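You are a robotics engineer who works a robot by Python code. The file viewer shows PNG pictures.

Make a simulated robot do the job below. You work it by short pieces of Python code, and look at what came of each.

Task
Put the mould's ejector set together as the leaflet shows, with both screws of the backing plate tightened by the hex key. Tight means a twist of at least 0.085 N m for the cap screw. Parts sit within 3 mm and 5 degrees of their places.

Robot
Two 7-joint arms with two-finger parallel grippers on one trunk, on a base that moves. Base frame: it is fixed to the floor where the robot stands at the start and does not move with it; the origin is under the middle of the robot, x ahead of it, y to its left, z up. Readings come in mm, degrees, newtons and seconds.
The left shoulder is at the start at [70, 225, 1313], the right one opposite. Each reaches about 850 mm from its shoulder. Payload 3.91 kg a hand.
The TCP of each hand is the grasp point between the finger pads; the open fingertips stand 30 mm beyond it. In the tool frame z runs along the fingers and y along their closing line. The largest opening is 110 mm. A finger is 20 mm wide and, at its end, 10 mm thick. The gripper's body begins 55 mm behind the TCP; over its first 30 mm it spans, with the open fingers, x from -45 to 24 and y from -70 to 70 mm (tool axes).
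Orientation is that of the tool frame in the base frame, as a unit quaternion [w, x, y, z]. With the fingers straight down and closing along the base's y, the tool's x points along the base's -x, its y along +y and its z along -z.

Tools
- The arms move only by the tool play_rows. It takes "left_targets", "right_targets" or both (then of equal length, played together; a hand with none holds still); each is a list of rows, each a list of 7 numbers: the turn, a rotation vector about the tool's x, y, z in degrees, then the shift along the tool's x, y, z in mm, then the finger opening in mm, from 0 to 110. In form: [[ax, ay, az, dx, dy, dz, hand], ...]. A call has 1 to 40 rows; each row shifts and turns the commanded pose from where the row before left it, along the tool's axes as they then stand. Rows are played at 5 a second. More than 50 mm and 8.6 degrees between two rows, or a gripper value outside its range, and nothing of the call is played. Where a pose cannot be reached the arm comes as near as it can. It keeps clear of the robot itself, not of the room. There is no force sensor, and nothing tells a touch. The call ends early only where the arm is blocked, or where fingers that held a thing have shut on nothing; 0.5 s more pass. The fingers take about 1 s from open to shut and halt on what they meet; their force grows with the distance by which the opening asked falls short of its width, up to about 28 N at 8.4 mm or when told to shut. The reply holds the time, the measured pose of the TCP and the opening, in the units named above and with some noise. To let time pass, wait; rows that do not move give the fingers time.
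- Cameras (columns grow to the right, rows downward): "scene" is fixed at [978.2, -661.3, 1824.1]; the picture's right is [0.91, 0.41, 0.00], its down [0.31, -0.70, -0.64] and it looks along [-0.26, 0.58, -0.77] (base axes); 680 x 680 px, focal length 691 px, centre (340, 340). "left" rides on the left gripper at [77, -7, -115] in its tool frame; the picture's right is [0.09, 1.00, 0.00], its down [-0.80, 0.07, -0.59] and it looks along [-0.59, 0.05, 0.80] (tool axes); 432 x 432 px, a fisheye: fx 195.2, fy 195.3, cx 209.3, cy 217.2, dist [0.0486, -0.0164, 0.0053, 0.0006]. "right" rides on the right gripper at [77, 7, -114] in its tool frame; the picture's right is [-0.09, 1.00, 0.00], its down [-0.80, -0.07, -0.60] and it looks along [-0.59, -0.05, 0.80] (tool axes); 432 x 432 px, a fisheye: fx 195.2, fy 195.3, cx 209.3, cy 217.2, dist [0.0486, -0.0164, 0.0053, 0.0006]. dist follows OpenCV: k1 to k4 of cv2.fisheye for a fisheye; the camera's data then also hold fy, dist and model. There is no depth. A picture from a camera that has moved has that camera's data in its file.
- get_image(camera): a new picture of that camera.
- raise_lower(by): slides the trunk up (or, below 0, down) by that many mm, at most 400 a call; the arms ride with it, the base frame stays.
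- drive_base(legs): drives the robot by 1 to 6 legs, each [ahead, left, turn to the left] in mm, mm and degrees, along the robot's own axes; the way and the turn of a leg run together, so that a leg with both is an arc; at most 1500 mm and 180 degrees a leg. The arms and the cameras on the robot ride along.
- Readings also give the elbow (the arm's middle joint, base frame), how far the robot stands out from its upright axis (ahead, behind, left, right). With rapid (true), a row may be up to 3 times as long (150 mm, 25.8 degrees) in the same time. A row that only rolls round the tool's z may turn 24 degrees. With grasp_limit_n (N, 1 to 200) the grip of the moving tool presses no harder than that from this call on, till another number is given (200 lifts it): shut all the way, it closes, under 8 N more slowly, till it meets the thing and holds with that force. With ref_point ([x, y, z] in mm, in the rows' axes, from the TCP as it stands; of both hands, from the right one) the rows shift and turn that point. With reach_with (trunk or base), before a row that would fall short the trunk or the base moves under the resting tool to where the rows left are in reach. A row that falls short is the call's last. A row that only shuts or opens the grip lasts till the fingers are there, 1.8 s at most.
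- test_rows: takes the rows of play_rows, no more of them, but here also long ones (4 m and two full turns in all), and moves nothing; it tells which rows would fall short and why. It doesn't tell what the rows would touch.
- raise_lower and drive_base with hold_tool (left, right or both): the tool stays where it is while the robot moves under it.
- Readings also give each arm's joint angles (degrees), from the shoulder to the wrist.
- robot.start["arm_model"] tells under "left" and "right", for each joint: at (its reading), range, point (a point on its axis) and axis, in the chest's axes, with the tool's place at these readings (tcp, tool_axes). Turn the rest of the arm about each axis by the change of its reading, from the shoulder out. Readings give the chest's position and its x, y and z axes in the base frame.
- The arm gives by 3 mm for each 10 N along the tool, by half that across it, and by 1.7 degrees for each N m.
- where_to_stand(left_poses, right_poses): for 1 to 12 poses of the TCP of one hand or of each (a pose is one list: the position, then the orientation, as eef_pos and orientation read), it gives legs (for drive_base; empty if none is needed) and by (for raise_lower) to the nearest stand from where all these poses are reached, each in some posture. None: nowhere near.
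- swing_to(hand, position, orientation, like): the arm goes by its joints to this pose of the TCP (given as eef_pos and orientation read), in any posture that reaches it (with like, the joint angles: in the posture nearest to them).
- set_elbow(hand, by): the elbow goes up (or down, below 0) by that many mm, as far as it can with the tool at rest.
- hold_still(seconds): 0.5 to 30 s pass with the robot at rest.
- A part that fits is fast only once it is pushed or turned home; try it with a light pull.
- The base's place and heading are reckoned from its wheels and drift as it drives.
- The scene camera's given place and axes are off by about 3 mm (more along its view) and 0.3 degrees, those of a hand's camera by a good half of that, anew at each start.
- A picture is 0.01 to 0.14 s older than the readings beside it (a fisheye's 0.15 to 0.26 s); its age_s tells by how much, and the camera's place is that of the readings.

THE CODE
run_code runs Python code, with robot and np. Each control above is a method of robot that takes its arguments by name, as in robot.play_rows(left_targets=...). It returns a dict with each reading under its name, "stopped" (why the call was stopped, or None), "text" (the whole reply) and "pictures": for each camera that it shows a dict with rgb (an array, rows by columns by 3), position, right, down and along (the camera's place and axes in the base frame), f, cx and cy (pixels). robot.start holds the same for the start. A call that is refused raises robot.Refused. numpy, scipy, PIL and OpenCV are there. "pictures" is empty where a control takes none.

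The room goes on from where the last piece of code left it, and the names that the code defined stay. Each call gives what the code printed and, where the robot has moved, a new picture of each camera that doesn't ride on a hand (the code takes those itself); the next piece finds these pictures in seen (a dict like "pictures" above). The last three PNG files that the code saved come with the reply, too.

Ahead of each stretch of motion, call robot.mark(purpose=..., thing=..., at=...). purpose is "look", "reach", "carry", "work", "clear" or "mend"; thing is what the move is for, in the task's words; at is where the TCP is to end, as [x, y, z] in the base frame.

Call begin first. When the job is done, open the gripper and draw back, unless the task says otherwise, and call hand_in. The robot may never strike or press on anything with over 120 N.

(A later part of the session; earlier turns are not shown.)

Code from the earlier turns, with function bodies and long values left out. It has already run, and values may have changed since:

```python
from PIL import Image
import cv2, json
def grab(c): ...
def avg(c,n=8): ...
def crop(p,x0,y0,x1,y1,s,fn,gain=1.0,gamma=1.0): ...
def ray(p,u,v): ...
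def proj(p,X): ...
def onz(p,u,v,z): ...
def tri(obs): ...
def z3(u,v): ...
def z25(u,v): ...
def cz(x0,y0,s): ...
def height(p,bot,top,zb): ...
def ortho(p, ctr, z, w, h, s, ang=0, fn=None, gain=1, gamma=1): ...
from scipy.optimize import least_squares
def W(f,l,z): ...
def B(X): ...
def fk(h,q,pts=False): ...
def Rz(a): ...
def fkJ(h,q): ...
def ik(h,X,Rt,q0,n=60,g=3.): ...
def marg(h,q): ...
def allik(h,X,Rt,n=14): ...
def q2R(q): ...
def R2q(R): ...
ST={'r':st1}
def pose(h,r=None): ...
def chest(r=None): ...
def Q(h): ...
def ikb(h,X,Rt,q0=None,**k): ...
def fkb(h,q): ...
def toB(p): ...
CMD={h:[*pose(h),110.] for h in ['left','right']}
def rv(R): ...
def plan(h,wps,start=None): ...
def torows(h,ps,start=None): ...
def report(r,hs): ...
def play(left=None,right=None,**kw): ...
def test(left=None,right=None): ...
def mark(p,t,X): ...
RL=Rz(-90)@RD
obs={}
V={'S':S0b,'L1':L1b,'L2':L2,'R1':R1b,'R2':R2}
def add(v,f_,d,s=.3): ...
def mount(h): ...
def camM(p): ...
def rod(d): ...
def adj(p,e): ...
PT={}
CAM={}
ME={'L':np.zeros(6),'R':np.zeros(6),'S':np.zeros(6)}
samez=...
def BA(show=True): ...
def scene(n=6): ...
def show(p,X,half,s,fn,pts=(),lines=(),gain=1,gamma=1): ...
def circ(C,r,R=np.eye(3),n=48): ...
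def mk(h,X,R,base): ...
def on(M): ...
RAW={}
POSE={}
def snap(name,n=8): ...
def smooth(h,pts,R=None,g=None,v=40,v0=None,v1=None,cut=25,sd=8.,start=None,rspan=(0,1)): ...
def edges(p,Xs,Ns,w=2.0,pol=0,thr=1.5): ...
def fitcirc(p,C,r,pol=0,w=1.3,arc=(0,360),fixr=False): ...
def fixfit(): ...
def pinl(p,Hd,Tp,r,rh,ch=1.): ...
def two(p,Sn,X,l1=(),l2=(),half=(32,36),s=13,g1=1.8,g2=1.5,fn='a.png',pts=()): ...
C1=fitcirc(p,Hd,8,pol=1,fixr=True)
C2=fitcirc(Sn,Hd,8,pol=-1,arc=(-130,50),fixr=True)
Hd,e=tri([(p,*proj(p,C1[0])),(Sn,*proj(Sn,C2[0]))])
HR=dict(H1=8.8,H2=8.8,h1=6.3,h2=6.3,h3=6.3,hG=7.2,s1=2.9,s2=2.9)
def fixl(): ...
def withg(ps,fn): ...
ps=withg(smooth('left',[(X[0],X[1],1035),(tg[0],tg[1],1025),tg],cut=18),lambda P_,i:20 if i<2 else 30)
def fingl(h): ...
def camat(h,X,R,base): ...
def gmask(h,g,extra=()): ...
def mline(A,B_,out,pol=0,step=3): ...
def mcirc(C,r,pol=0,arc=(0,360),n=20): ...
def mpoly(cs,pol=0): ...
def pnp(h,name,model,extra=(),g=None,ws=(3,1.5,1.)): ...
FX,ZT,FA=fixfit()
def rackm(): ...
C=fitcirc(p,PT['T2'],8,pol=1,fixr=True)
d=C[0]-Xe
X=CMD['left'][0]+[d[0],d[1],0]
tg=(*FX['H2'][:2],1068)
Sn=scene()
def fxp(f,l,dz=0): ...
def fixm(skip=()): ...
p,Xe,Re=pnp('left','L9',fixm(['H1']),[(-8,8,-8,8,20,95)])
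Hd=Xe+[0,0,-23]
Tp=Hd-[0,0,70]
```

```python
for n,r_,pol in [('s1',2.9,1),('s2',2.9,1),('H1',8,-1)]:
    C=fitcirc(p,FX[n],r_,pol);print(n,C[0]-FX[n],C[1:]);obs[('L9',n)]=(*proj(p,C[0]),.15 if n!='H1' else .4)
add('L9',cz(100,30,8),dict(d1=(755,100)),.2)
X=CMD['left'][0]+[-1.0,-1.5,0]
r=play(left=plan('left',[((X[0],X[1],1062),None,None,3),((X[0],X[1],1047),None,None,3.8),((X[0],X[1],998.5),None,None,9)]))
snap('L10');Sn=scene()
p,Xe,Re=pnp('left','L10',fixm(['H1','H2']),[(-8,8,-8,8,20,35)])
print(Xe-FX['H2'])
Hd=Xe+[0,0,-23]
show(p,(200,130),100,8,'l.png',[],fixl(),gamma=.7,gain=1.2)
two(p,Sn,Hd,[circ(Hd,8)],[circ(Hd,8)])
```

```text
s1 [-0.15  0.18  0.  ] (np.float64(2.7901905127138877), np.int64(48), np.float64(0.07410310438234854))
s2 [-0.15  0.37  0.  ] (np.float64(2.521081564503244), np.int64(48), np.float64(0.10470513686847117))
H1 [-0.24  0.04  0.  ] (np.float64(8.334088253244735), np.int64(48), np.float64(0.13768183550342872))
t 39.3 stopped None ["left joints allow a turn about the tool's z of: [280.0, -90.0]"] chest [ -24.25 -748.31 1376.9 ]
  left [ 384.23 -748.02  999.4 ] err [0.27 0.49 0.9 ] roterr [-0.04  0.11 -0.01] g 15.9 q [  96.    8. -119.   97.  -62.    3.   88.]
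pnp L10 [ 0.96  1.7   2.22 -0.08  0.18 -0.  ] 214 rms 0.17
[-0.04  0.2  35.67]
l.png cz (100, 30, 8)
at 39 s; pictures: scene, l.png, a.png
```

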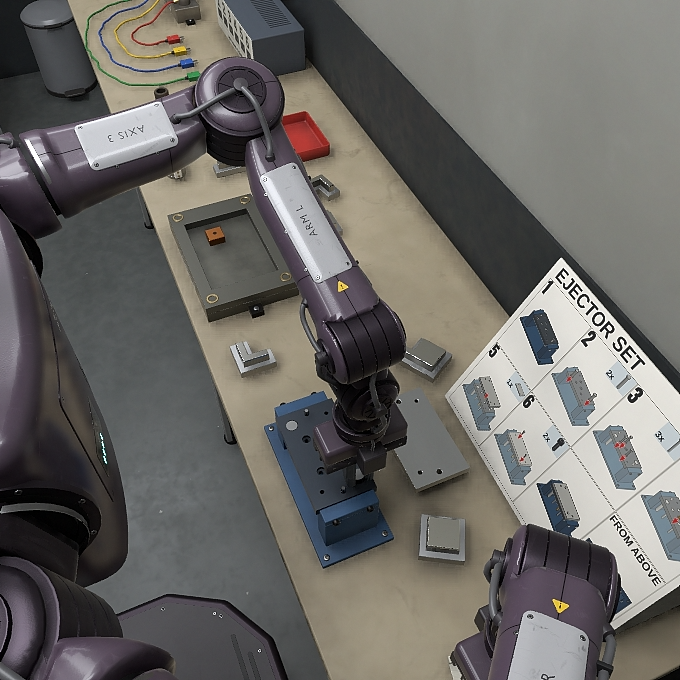

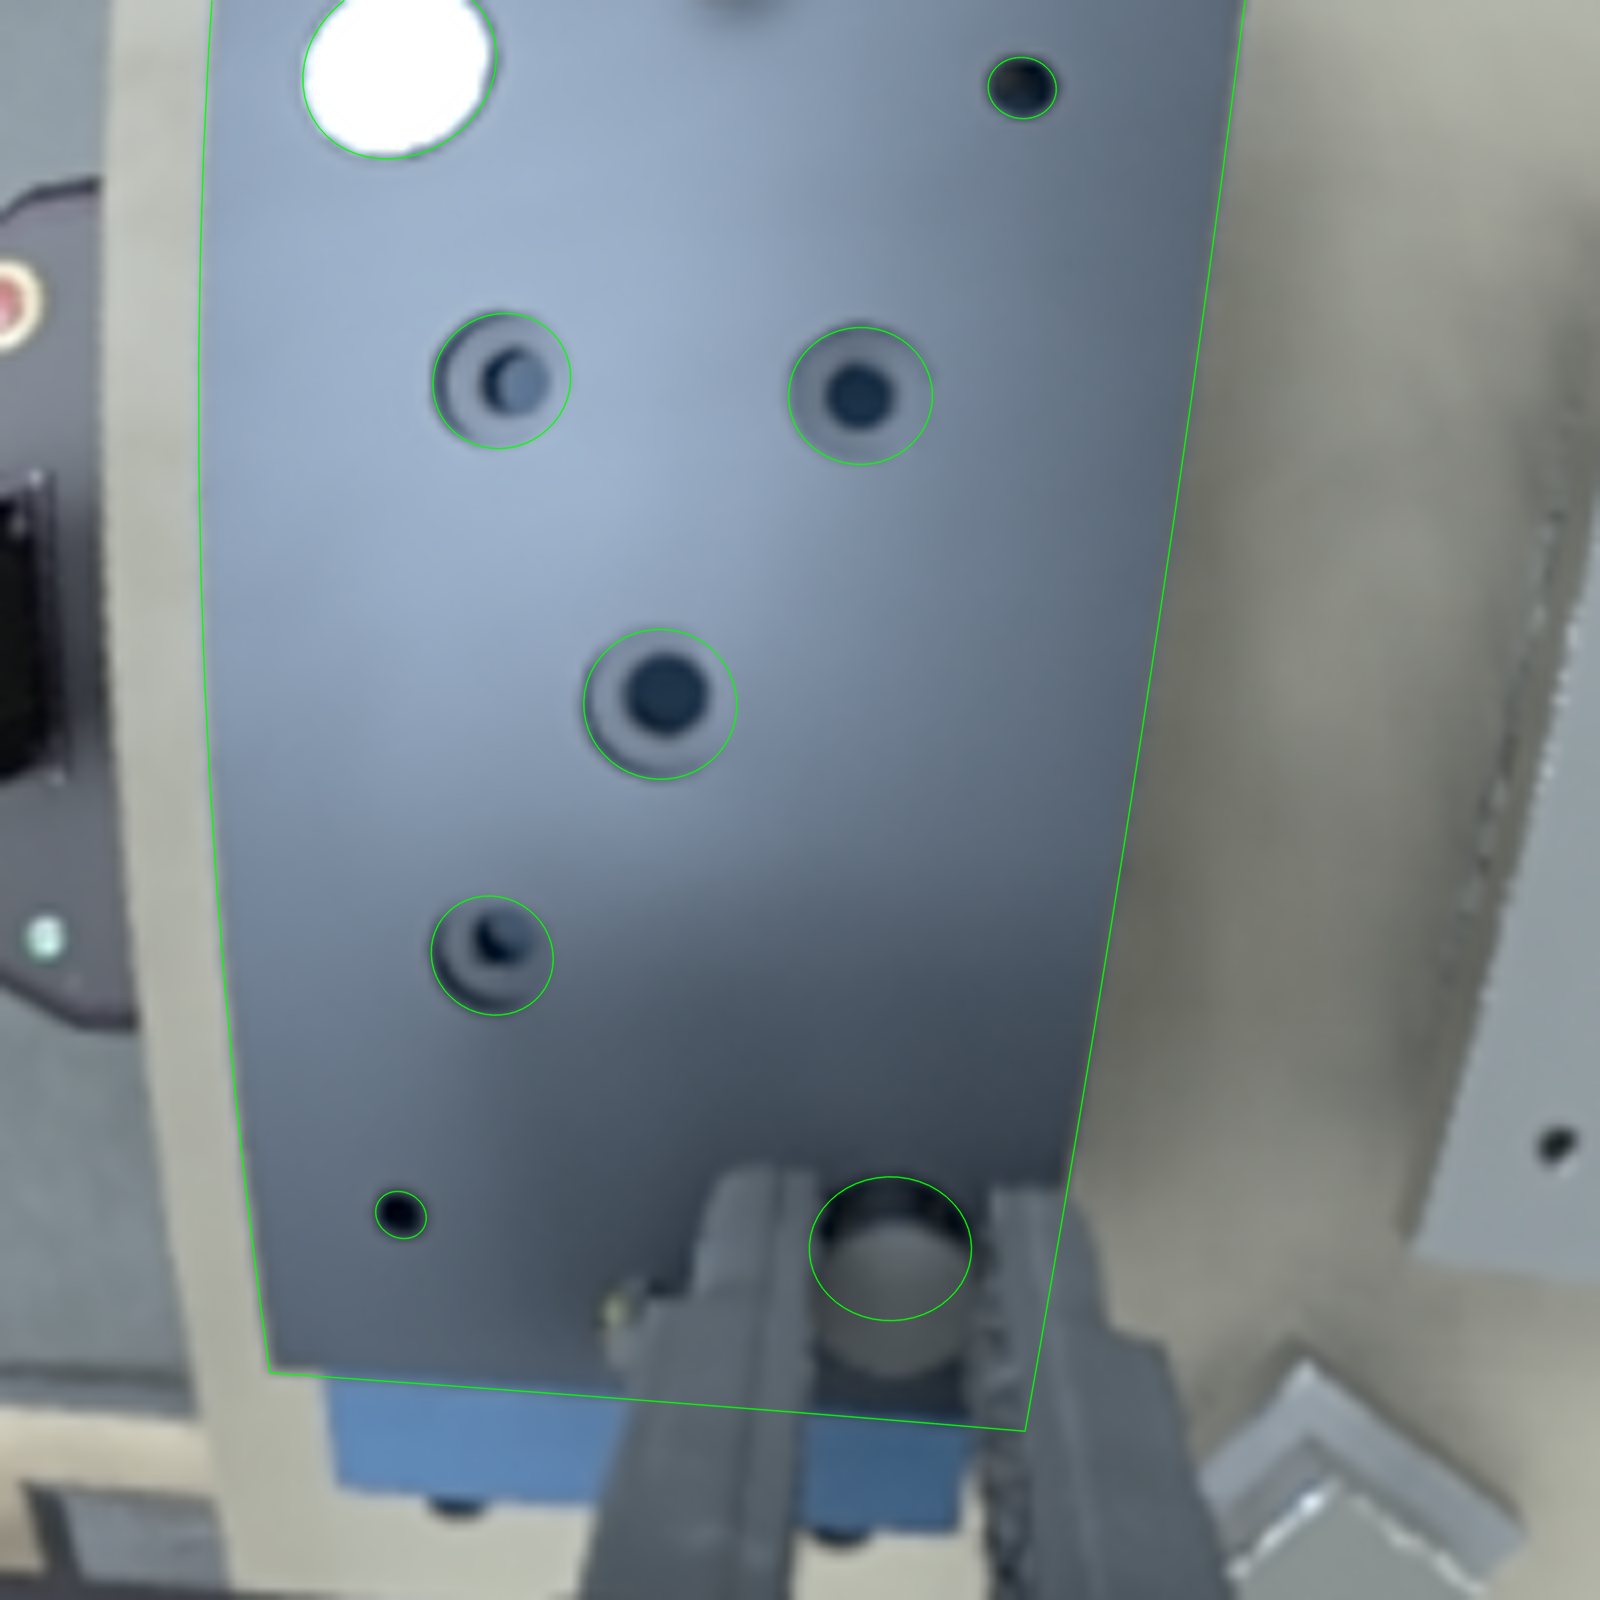

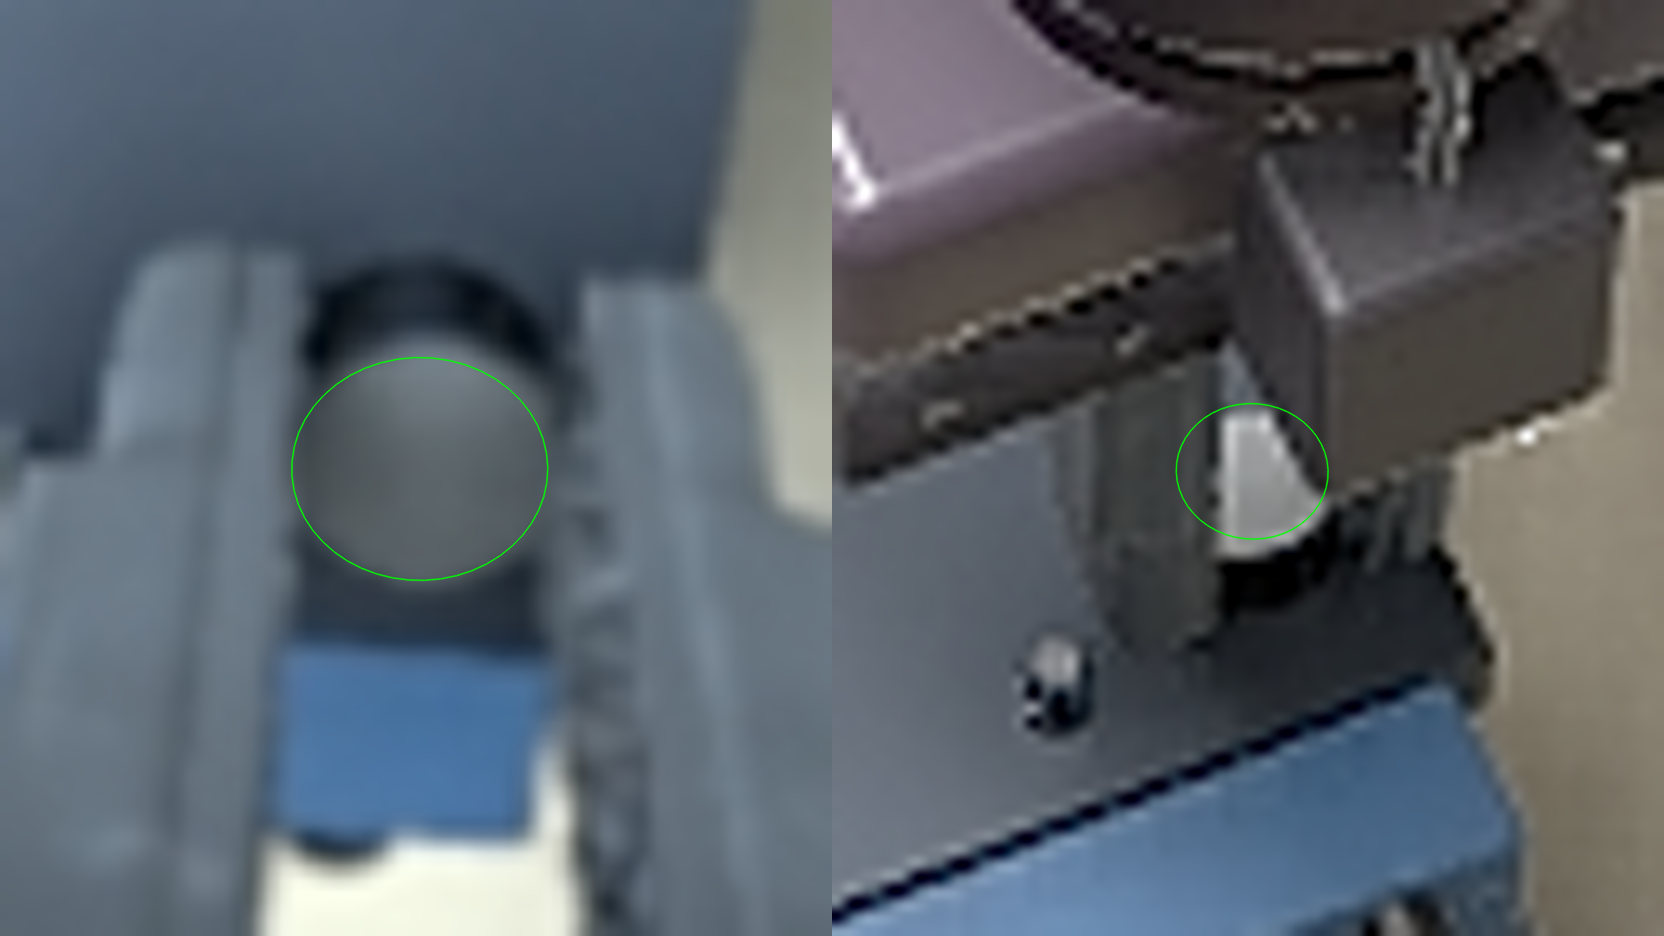

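```python
for v in ['L9','L10']:
    p=CAM[v]
    for n,r_,pol in [('s1',2.9,1),('s2',2.9,1),('H1',8,-1)]:
        C=fitcirc(p,FX[n],r_,pol);obs[(v,n)]=(*proj(p,C[0]),.15 if n!='H1' else .4)
    for n,r_ in [('h1',3),('h2',3),('h3',3),('hG',3.8)]:
        C=fitcirc(p,FX[n]-[0,0,4],r_,1);print(v,n,C[0]-FX[n],round(C[1],2));obs[(v,'u'+n)]=(*proj(p,C[0]),.2)
samez.append(['uh1','uh2','uh3','uhG'])
BA();FX,ZT,FA=fixfit()
def release_and_go(prev,nxt,name,gopen,g2=26,zh=988):
    X=CMD['left'][0];tg=np.r_[PT[name][:2]+[-1,-.3],zh]
    mark('clear',prev,(X[0],X[1],1030))
    play(left=plan('left',[(None,None,gopen,1)]))
    mark('reach',nxt,(*tg[:2],PT[name][2]+23))
    return play(left=withg(smooth('left',[(X[0],X[1],max(1035,X[2]+32)),(tg[0],tg[1],1025),tg],cut=18),lambda P_,i:gopen if i<2 else g2))
r=release_and_go('thick pin','thin pin','t1',19.5)
snap('L11');Sn=scene()
p,Xe,Re=pnp('left','L11',rackm())
C=fitcirc(p,PT['t1'],5.5,pol=1);print(C,PT['t1'],Xe)
show(p,(210,150),100,6,'l.png',[PT[n] for n in PT],fingl('left')+[circ(C[0],C[1])])
show(Sn,FX['c'],60,8,'s.png',gamma=.7);
```

```text
L9 h1 [ 0.09  0.24 -4.  ] 3.25
L9 h2 [-0.13  0.34 -4.  ] 3.05
L9 h3 [ 0.22  0.73 -4.  ] 3.17
L9 hG [ 0.    0.43 -4.  ] 4.0
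L10 h1 [ 0.4   0.05 -4.  ] 3.32
L10 h2 [-0.14  0.09 -4.  ] 3.15
L10 h3 [ 0.43  0.92 -4.  ] 3.28
L10 hG [ 0.04  0.41 -4.  ] 4.14
cost 63.11890669583789 190 {'L': array([-0.93, -0.73, -1.55, -0.15, -0.08, -0.1 ]), 'R': array([-0.77, -0.06,  0.8 , -0.13,  0.16, -0.02]), 'S': array([-1.1 , -2.04,  2.63,  0.14,  0.11,  0.23])}
L1 [-0.1   0.29 -0.41 -0.09 -0.05  0.03] rms 0.32
L2 [ 0.62  0.5  -0.26 -0.07  0.04  0.01] rms 0.16
R1 [-0.12 -0.01  0.12 -0.03  0.04 -0.  ] rms 0.25
L3 [-0.75  0.45  0.29 -0.03 -0.05 -0.09] rms 0.07
L4 [-0.8  -0.57  0.97  0.06  0.01  0.04] rms 0.12
L5 [-0.57 -1.18  0.34  0.04 -0.05 -0.02] rms 0.1
L6 [-0.11  0.45 -0.68  0.02 -0.04 -0.04] rms 0.13
L7 [ 1.02 -0.37  0.06 -0.    0.05  0.03] rms 0.05
L9 [ 0.09 -0.49  0.79  0.02  0.05 -0.01] rms 0.1
L10 [ 0.51  0.51 -2.41 -0.    0.01  0.01] rms 0.06
{'G': [501.8, -383.6, 948.6], 'H1': [331.0, -630.7, 964.4], 'H2': [384.7, -747.6, 964.3], 'T1': [541.1, -428.4, 948.7], 'T2': [545.5, -388.2, 948.7], 'b1': [313.1, -573.4, 885.5], 'b2': [403.4, -573.7, 885.5], 'b3': [311.7, -804.7, 885.5], 'b4': [401.7, -805.3, 885.5], 'd1': [358.1, -620.8, 973.6], 'd2': [357.8, -757.1, 972.8], 'g3': [304.9, -294.3, 917.9], 'g4': [444.9, -294.8, 917.9], 'h1': [342.0, -660.8, 964.3], 'h2': [374.3, -661.0, 964.4], 'h3': [341.6, -717.1, 964.3], 'hG': [357.9, -691.0, 964.3], 'o': [360.0, -123.3, 913.3], 'r1': [493.5, -276.5, 911.8], 'r2': [577.6, -285.8, 911.8], 'r3': [558.9, -455.5, 911.8], 'r4': [474.4, -446.4, 911.8], 's1': [385.3, -630.9, 964.3], 's2': [330.4, -747.2, 964.3], 'sc1': [510.9, -303.9, 935.1], 'sc2': [506.4, -343.5, 935.1], 't1': [497.5, -423.1, 949.2], 't3': [549.9, -348.4, 949.3], 't4': [554.4, -309.0, 949.3], 'uh1': [341.1, -660.6, 954.4], 'uh2': [373.9, -660.7, 954.4], 'uh3': [340.9, -718.0, 954.4], 'uhG': [357.3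, -691.6, 954.4]}
fix [ 357.89 -689.05   -0.3 ] 0.21217126201482372
t 40.5 stopped None ["left joints allow a turn about the tool's z of: [280.0, -90.0]"] chest [ -24.52 -748.02 1376.8 ]
  left [ 384.71 -746.76  999.6 ] err [0.74 1.74 1.1 ] roterr [0.   0.   0.14] g 26.0 q [  96.    8. -119.   97.  -62.    3.   88.]
t 44.4 stopped None ["left joints allow a turn about the tool's z of: [210.0, -150.0]"] chest [ -23.7  -746.99 1377.3 ]
  left [ 497.82 -421.81  985.2 ] err [ 1.34  1.59 -2.8 ] roterr [ 0.07  0.15 -0.01] g 26.0 q [  95.   46. -124.   81.  -61.    8.   36.]
pnp L11 [ 0.62  1.82 -1.2  -0.02 -0.01  0.13] 136 rms 0.15
(array([ 497.19, -422.66,  949.23]), np.float64(6.173199581011603), np.int64(48), np.float64(0.3127184742830385)) [ 497.48 -423.11  949.23] [ 497.1  -421.59  986.8 ]
l.png cz (110, 50, 6)
s.png cz (264, 390, 8)
at 44 s; pictures: scene, l.png, s.png
```

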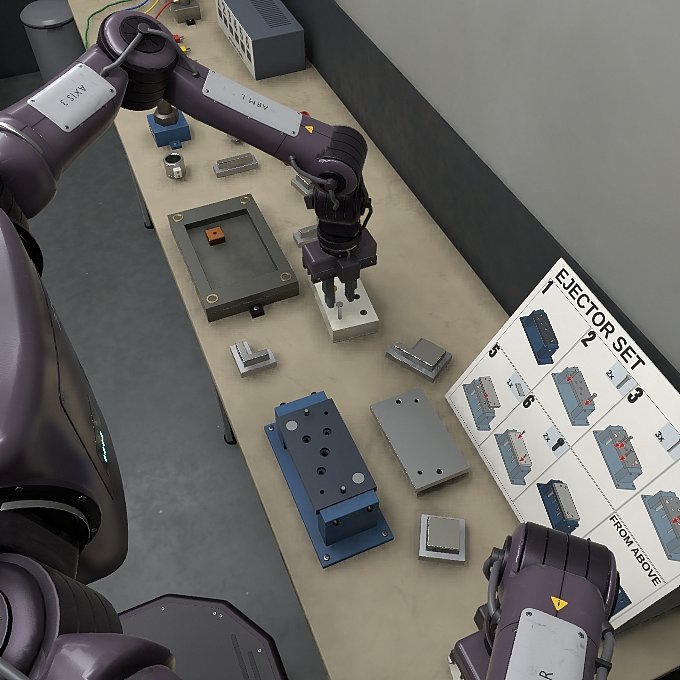

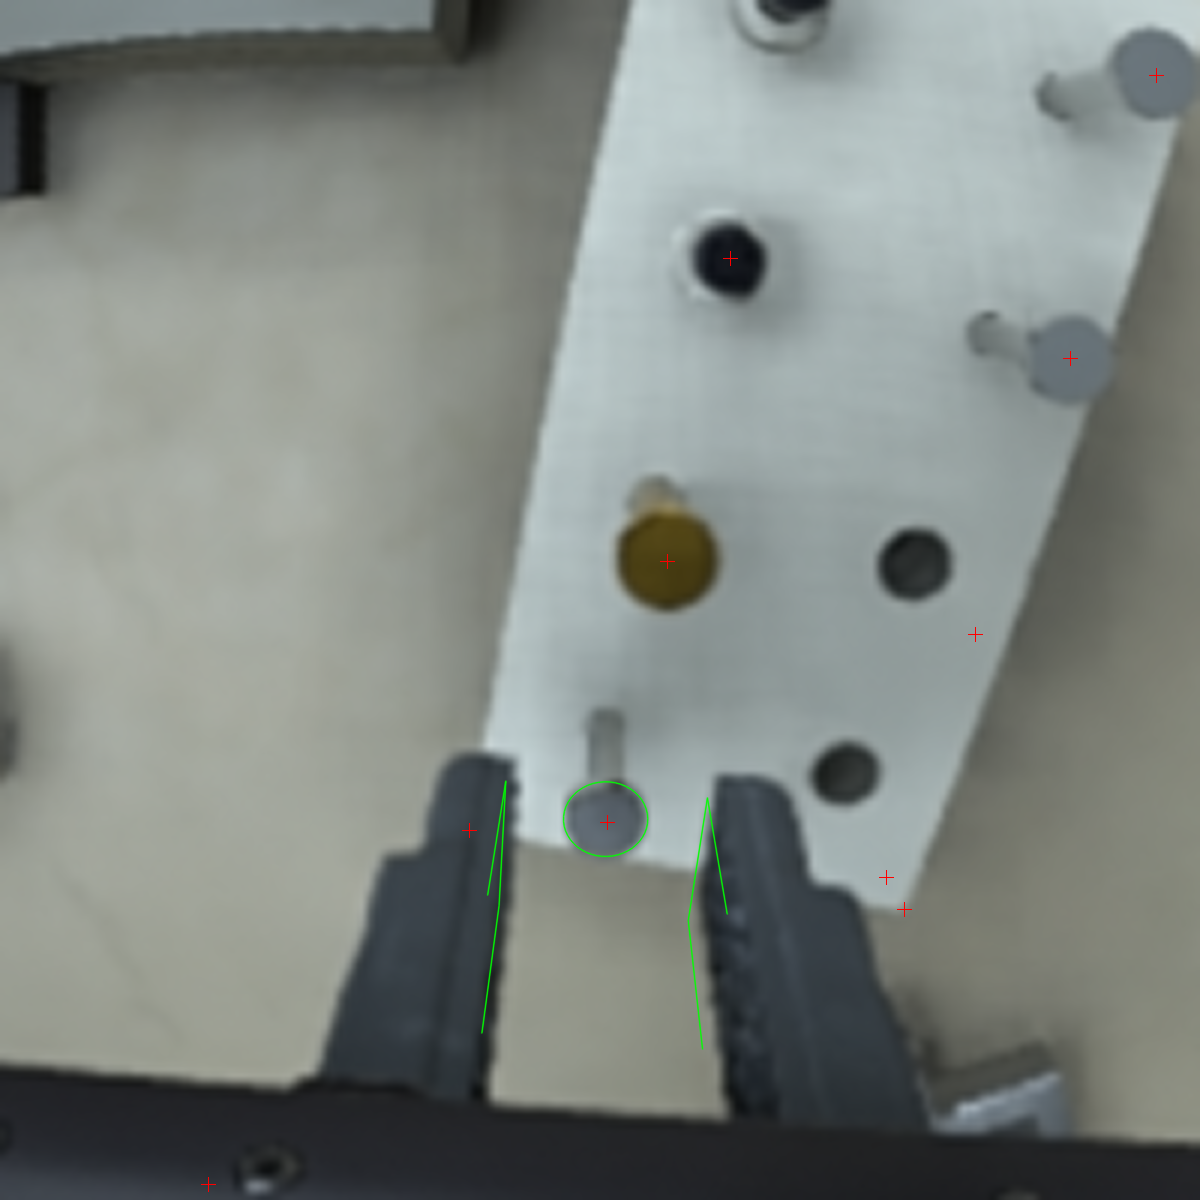

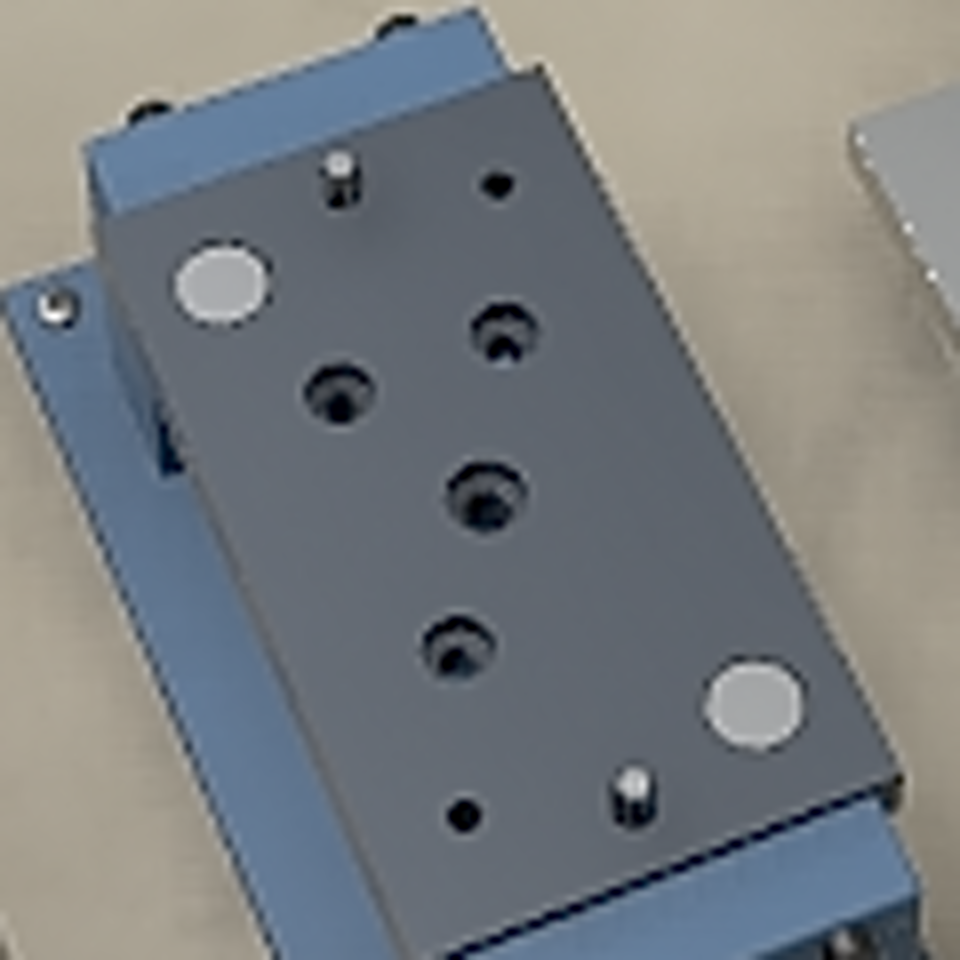

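```python
for k_ in [k_ for k_ in obs if k_[1][0]=='u']: obs.pop(k_)
for n in ['uh1','uh2','uh3','uhG']: PT.pop(n)
BA(False);FX,ZT,FA=fixfit()
NV=[11];DONE=['H1','H2']
def nsnap(h='L'):
    NV[0]+=1;n=h+str(NV[0]);snap(n);return n
def fixm(skip=()):
    return mpoly([fxp(-45,80),fxp(45,80),fxp(45,-80),fxp(-45,-80)],[0,1,1,1])+[mcirc(FX[n],HR[n],1,(170,370) if n[0]!='s' else (0,360)) for n in HR if n not in skip]
def pick_carry(name,hole,rh,rs,thing):
    p,Xe,Re=pnp('left','L%d'%NV[0],rackm())
    C=fitcirc(p,PT[name],rh,pol=1,fixr=True,arc=(140,400));d=C[0]-Xe;print('corr',d,C[1:])
    assert np.linalg.norm(d[:2])<3
    X=CMD['left'][0]+[d[0],d[1],0]
    r=play(left=plan('left',[((X[0],X[1],972.5),RL,None,6),(None,None,0,1)]))
    assert abs(r['left_grip_width']-2*rh)<1.5
    p,Xe,Re=pnp('left',nsnap(),rackm());C=fitcirc(p,C[0],rh,pol=1,fixr=True,arc=(140,400))
    off=C[0]-Xe;print('pin in hand',off,C[1:])
    tg=np.r_[FX[hole][:2]+[-.7,-1.2],ZT+70-off[2]+6]
    mark('carry',thing,(*tg[:2],997))
    r=play(left=smooth('left',[(X[0],X[1],1088),(tg[0],tg[1],1088),tg+[0,0,3]],cut=[30,12],v0=6,v1=3)+[(tg+[0,0,1],RL,0),(tg,RL,0)])
    return off
def look_pin(hole,off,rh,rs,L=70):
    global p,Sn,Xe,Hd,Tp
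    n=nsnap();Sn=scene()
    p,Xe,Re=pnp('left',n,fixm(DONE),[(-6,6,-6,6,20,95)])
    Hd=Xe+off;Tp=Hd-[0,0,L];print('tip-hole',Tp-FX[hole])
    ex=[circ(FX[hole],HR[hole])]
    two(p,Sn,Hd-[0,0,38],pinl(p,Hd,Tp,rs,rh,1)+ex,pinl(Sn,Hd,Tp,rs,rh,1)+ex,half=(16,28),s=26,g1=1.5,g2=1.5)
off=pick_carry('t1','h3',5.5,2.5,'thin pin')
look_pin('h3',off,5.5,2.5)
```

```text
cost 62.89566184335255 182 {'L': array([-0.93, -0.73, -1.56, -0.15, -0.08, -0.1 ]), 'R': array([-0.77, -0.06,  0.8 , -0.13,  0.16, -0.02]), 'S': array([-1.1 , -2.03,  2.64,  0.14,  0.11,  0.23])}
fix [ 357.89 -689.05   -0.3 ] 0.2120541506502365
pnp L11 [ 0.62  1.82 -1.2  -0.02 -0.01  0.13] 136 rms 0.15
corr [  0.24  -2.01 -37.57] (np.float64(5.50591177852363), np.int64(42), np.float64(0.35075302187988366))
t 46.8 stopped None ["left joints allow a turn about the tool's z of: [220.0, -150.0]"] chest [ -23.78 -747.06 1377.3 ]
  left [ 497.21 -426.46  973.7 ] err [ 0.48 -1.04  1.2 ] roterr [ 0.11  0.04 -0.01] g 11.2 q [  93.   45. -124.   80.  -59.    8.   36.]
pnp L12 [ 0.62  0.39  0.12 -0.   -0.01  0.18] 135 rms 0.15
pin in hand [  0.45   1.1  -23.39] (np.float64(5.504997190624951), np.int64(42), np.float64(0.26169784607307633))
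t 51.4 stopped None ["left joints allow a turn about the tool's z of: [280.0, -80.0]"] chest [ -24.3  -747.68 1378.4 ]
  left [ 340.77 -718.32 1063.8 ] err [-0.27 -0.15  0.09] roterr [ 0.15 -0.07 -0.01] g 11.2 q [ 104.   17. -114.  114.  -67.    4.   96.]
pnp L13 [ 0.71 -0.31 -5.98 -0.21 -0.11  0.05] 203 rms 0.36
tip-hole [ 0.46 -0.41  0.02]
at 51 s; pictures: scene, a.png
```

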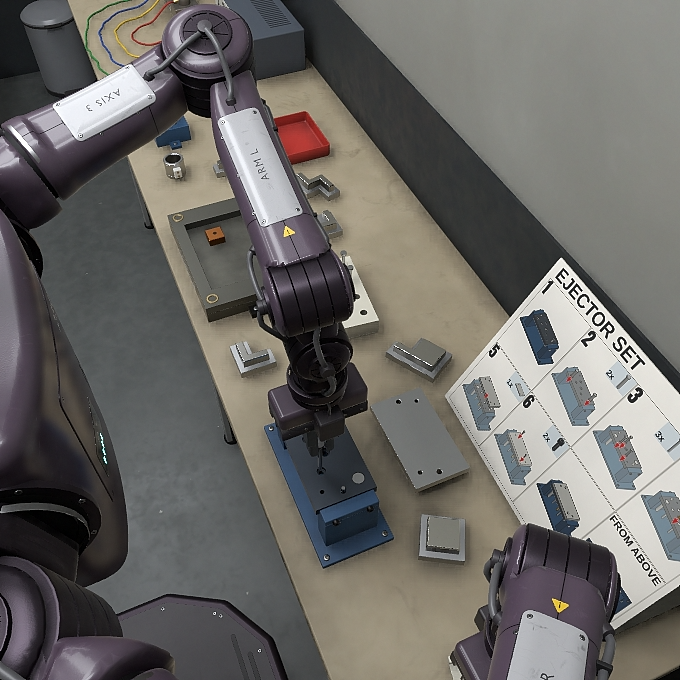

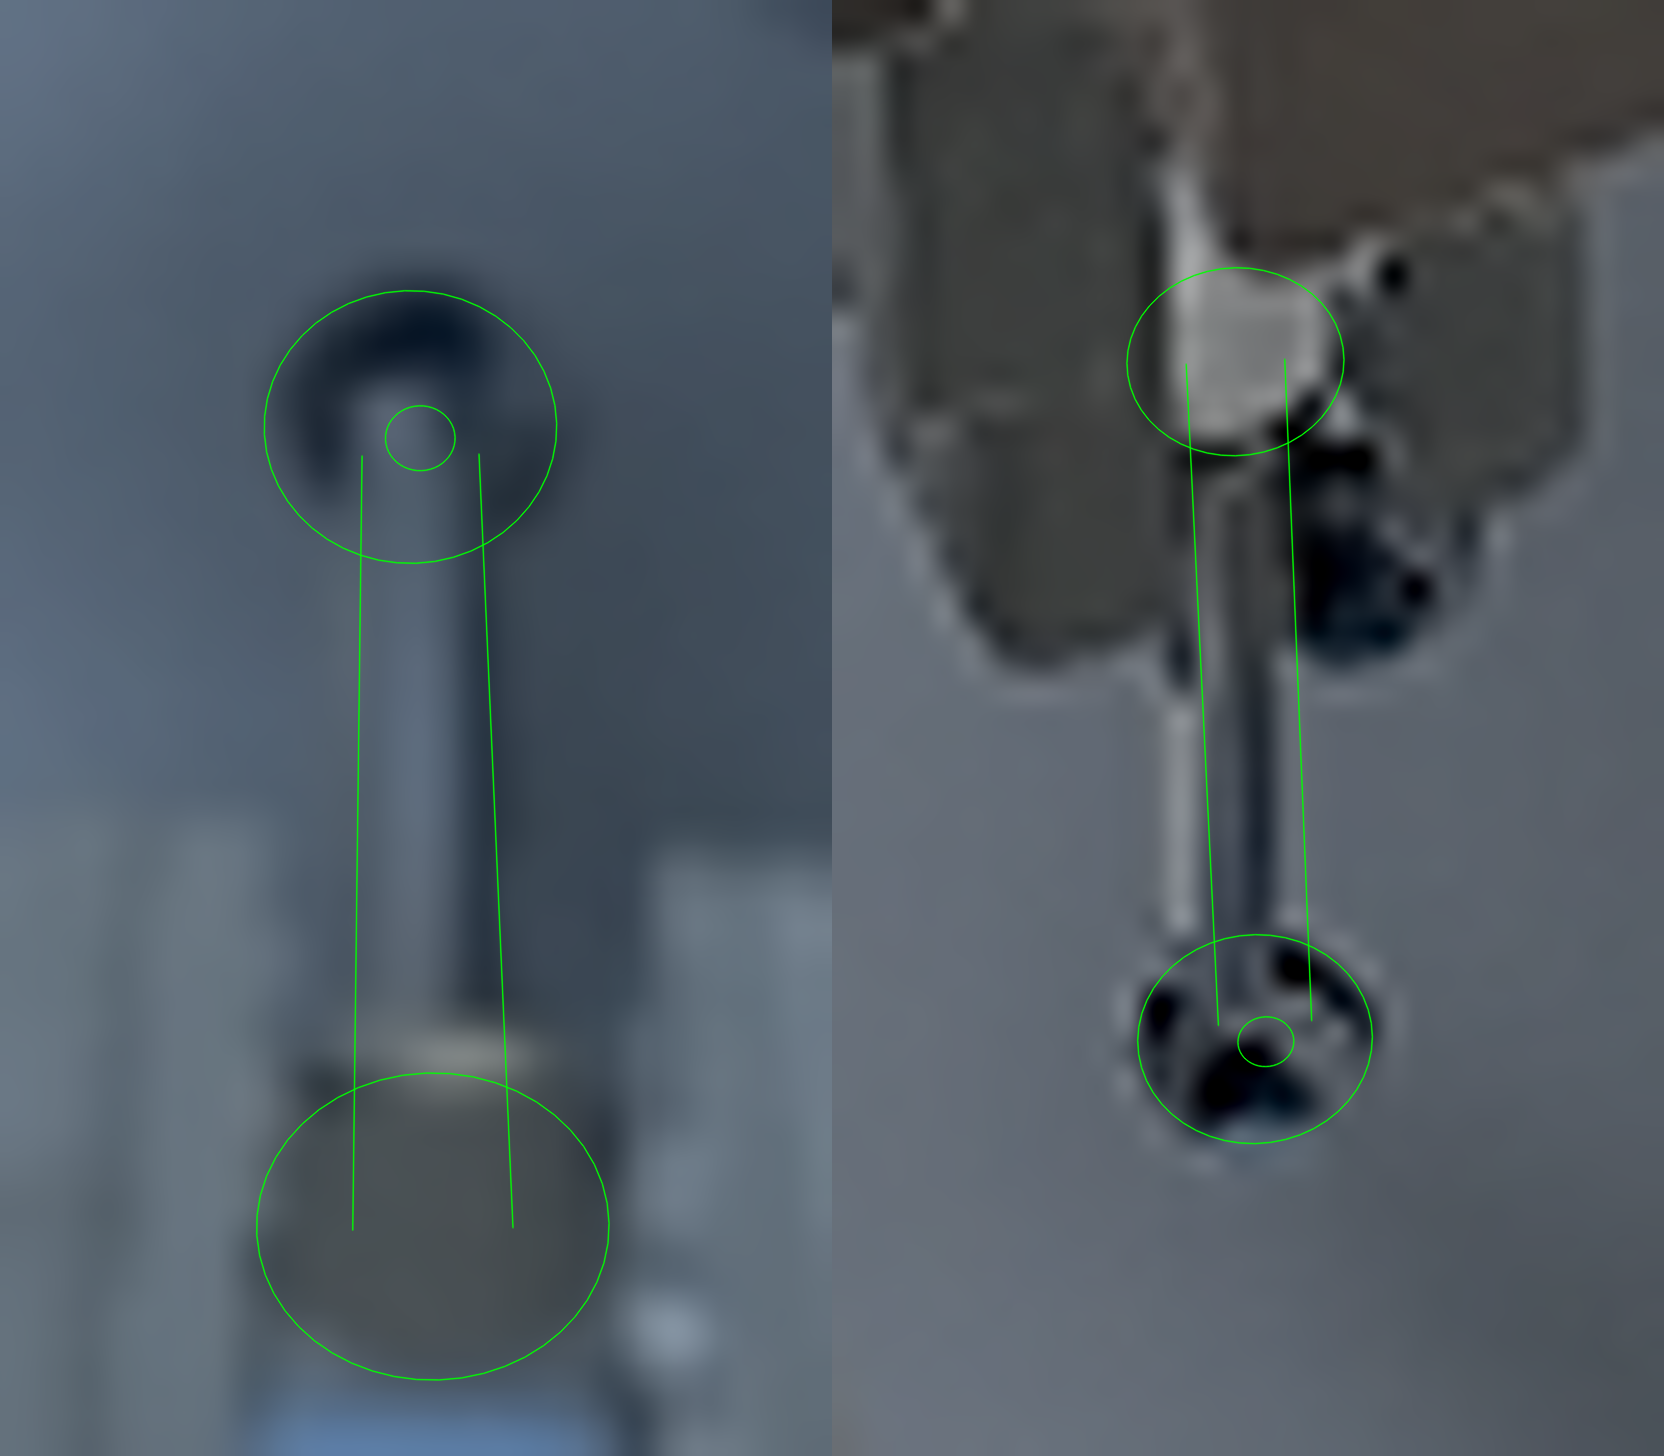

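```python
PR=dict(H1=8,H2=8,h1=5.5,h2=5.5,h3=5.5,hG=6.5)
def pnp2(h,name,feats,extra=(),g=None,verbose=True,sx=.9):
    """feats: list of (C,r,pol,arc,sigma)"""
    X0,R0_=POSE[name];base=RAW[name];m=gmask(h,ST['r'][h+'_grip_width'] if g is None else g,extra);x=np.zeros(6)
    cam=lambda x:camat(h,X0+x[:3],rod(x[3:])@R0_,base)
    for w in (2.5,1.2):
        p=cam(x);A=[];U=[];S_=[]
        for C,r_,pol,arc,sg in feats:
            ui=np.round(proj(p,circ(C,r_,n=12))).astype(int)
            if (ui<2).any() or (ui>429).any() or m[ui[:,1],ui[:,0]].any(): continue
            F=fitcirc(p,C,r_,pol,w,arc,fixr=arc!=(0,360))
            if F[2]<30 or F[3]>.45: continue
            A.append(C);U.append(proj(p,F[0]));S_.append(sg)
        A,U,S_=map(np.array,(A,U,S_))
        s=least_squares(lambda x:np.r_[((proj(cam(x),A)-U)/S_[:,None]).ravel(),x/np.r_[[sx]*3,[.12]*3]],x,loss='soft_l1',f_scale=1.5);x=s.x
    print('pnp2',name,x,len(A),'res',(proj(cam(x),A)-U).round(2).tolist() if verbose else '')
    CAM[name]=cam(x);return cam(x),X0+x[:3],rod(x[3:])@R0_
FULL=(0,360)
def fixf():
    return [(FX[n],2.9,1,FULL,.15) for n in ('s1','s2')]+[(FX[n],PR[n],-1,FULL,.3) for n in DONE]+[(FX[n]-[0,0,4.5],3.1 if n!='hG' else 4,1,FULL,.25) for n in ('h1','h2','h3','hG') if n not in DONE]
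p,Xe,Re=pnp2('left','L13',fixf(),[(-4,4,-4,4,20,95)])
show(p,(230,130),100,8,'l.png',[PT['b1'],PT['b2'],PT['d1']],fixl(),gamma=.7,gain=1.2)
Hd=Xe+off;Tp=Hd-[0,0,70];print('tip-hole',Tp-FX['h3'])
ex=[circ(FX['h3'],6.3)]
two(p,Sn,Hd-[0,0,38],pinl(p,Hd,Tp,2.5,5.5,1)+ex,pinl(Sn,Hd,Tp,2.5,5.5,1)+ex,half=(16,28),s=26,g1=2.2,g2=1.5)
```

```text
pnp2 L13 [-0.16 -0.57 -0.34 -0.05  0.01  0.08] 5 res [[-0.44, -0.1], [0.37, 0.01], [-0.0, -0.1], [0.2, 0.09], [0.21, 0.56]]
l.png cz (130, 30, 8)
tip-hole [-0.41 -0.67  5.66]
at 51 s; pictures: l.png, a.png
```

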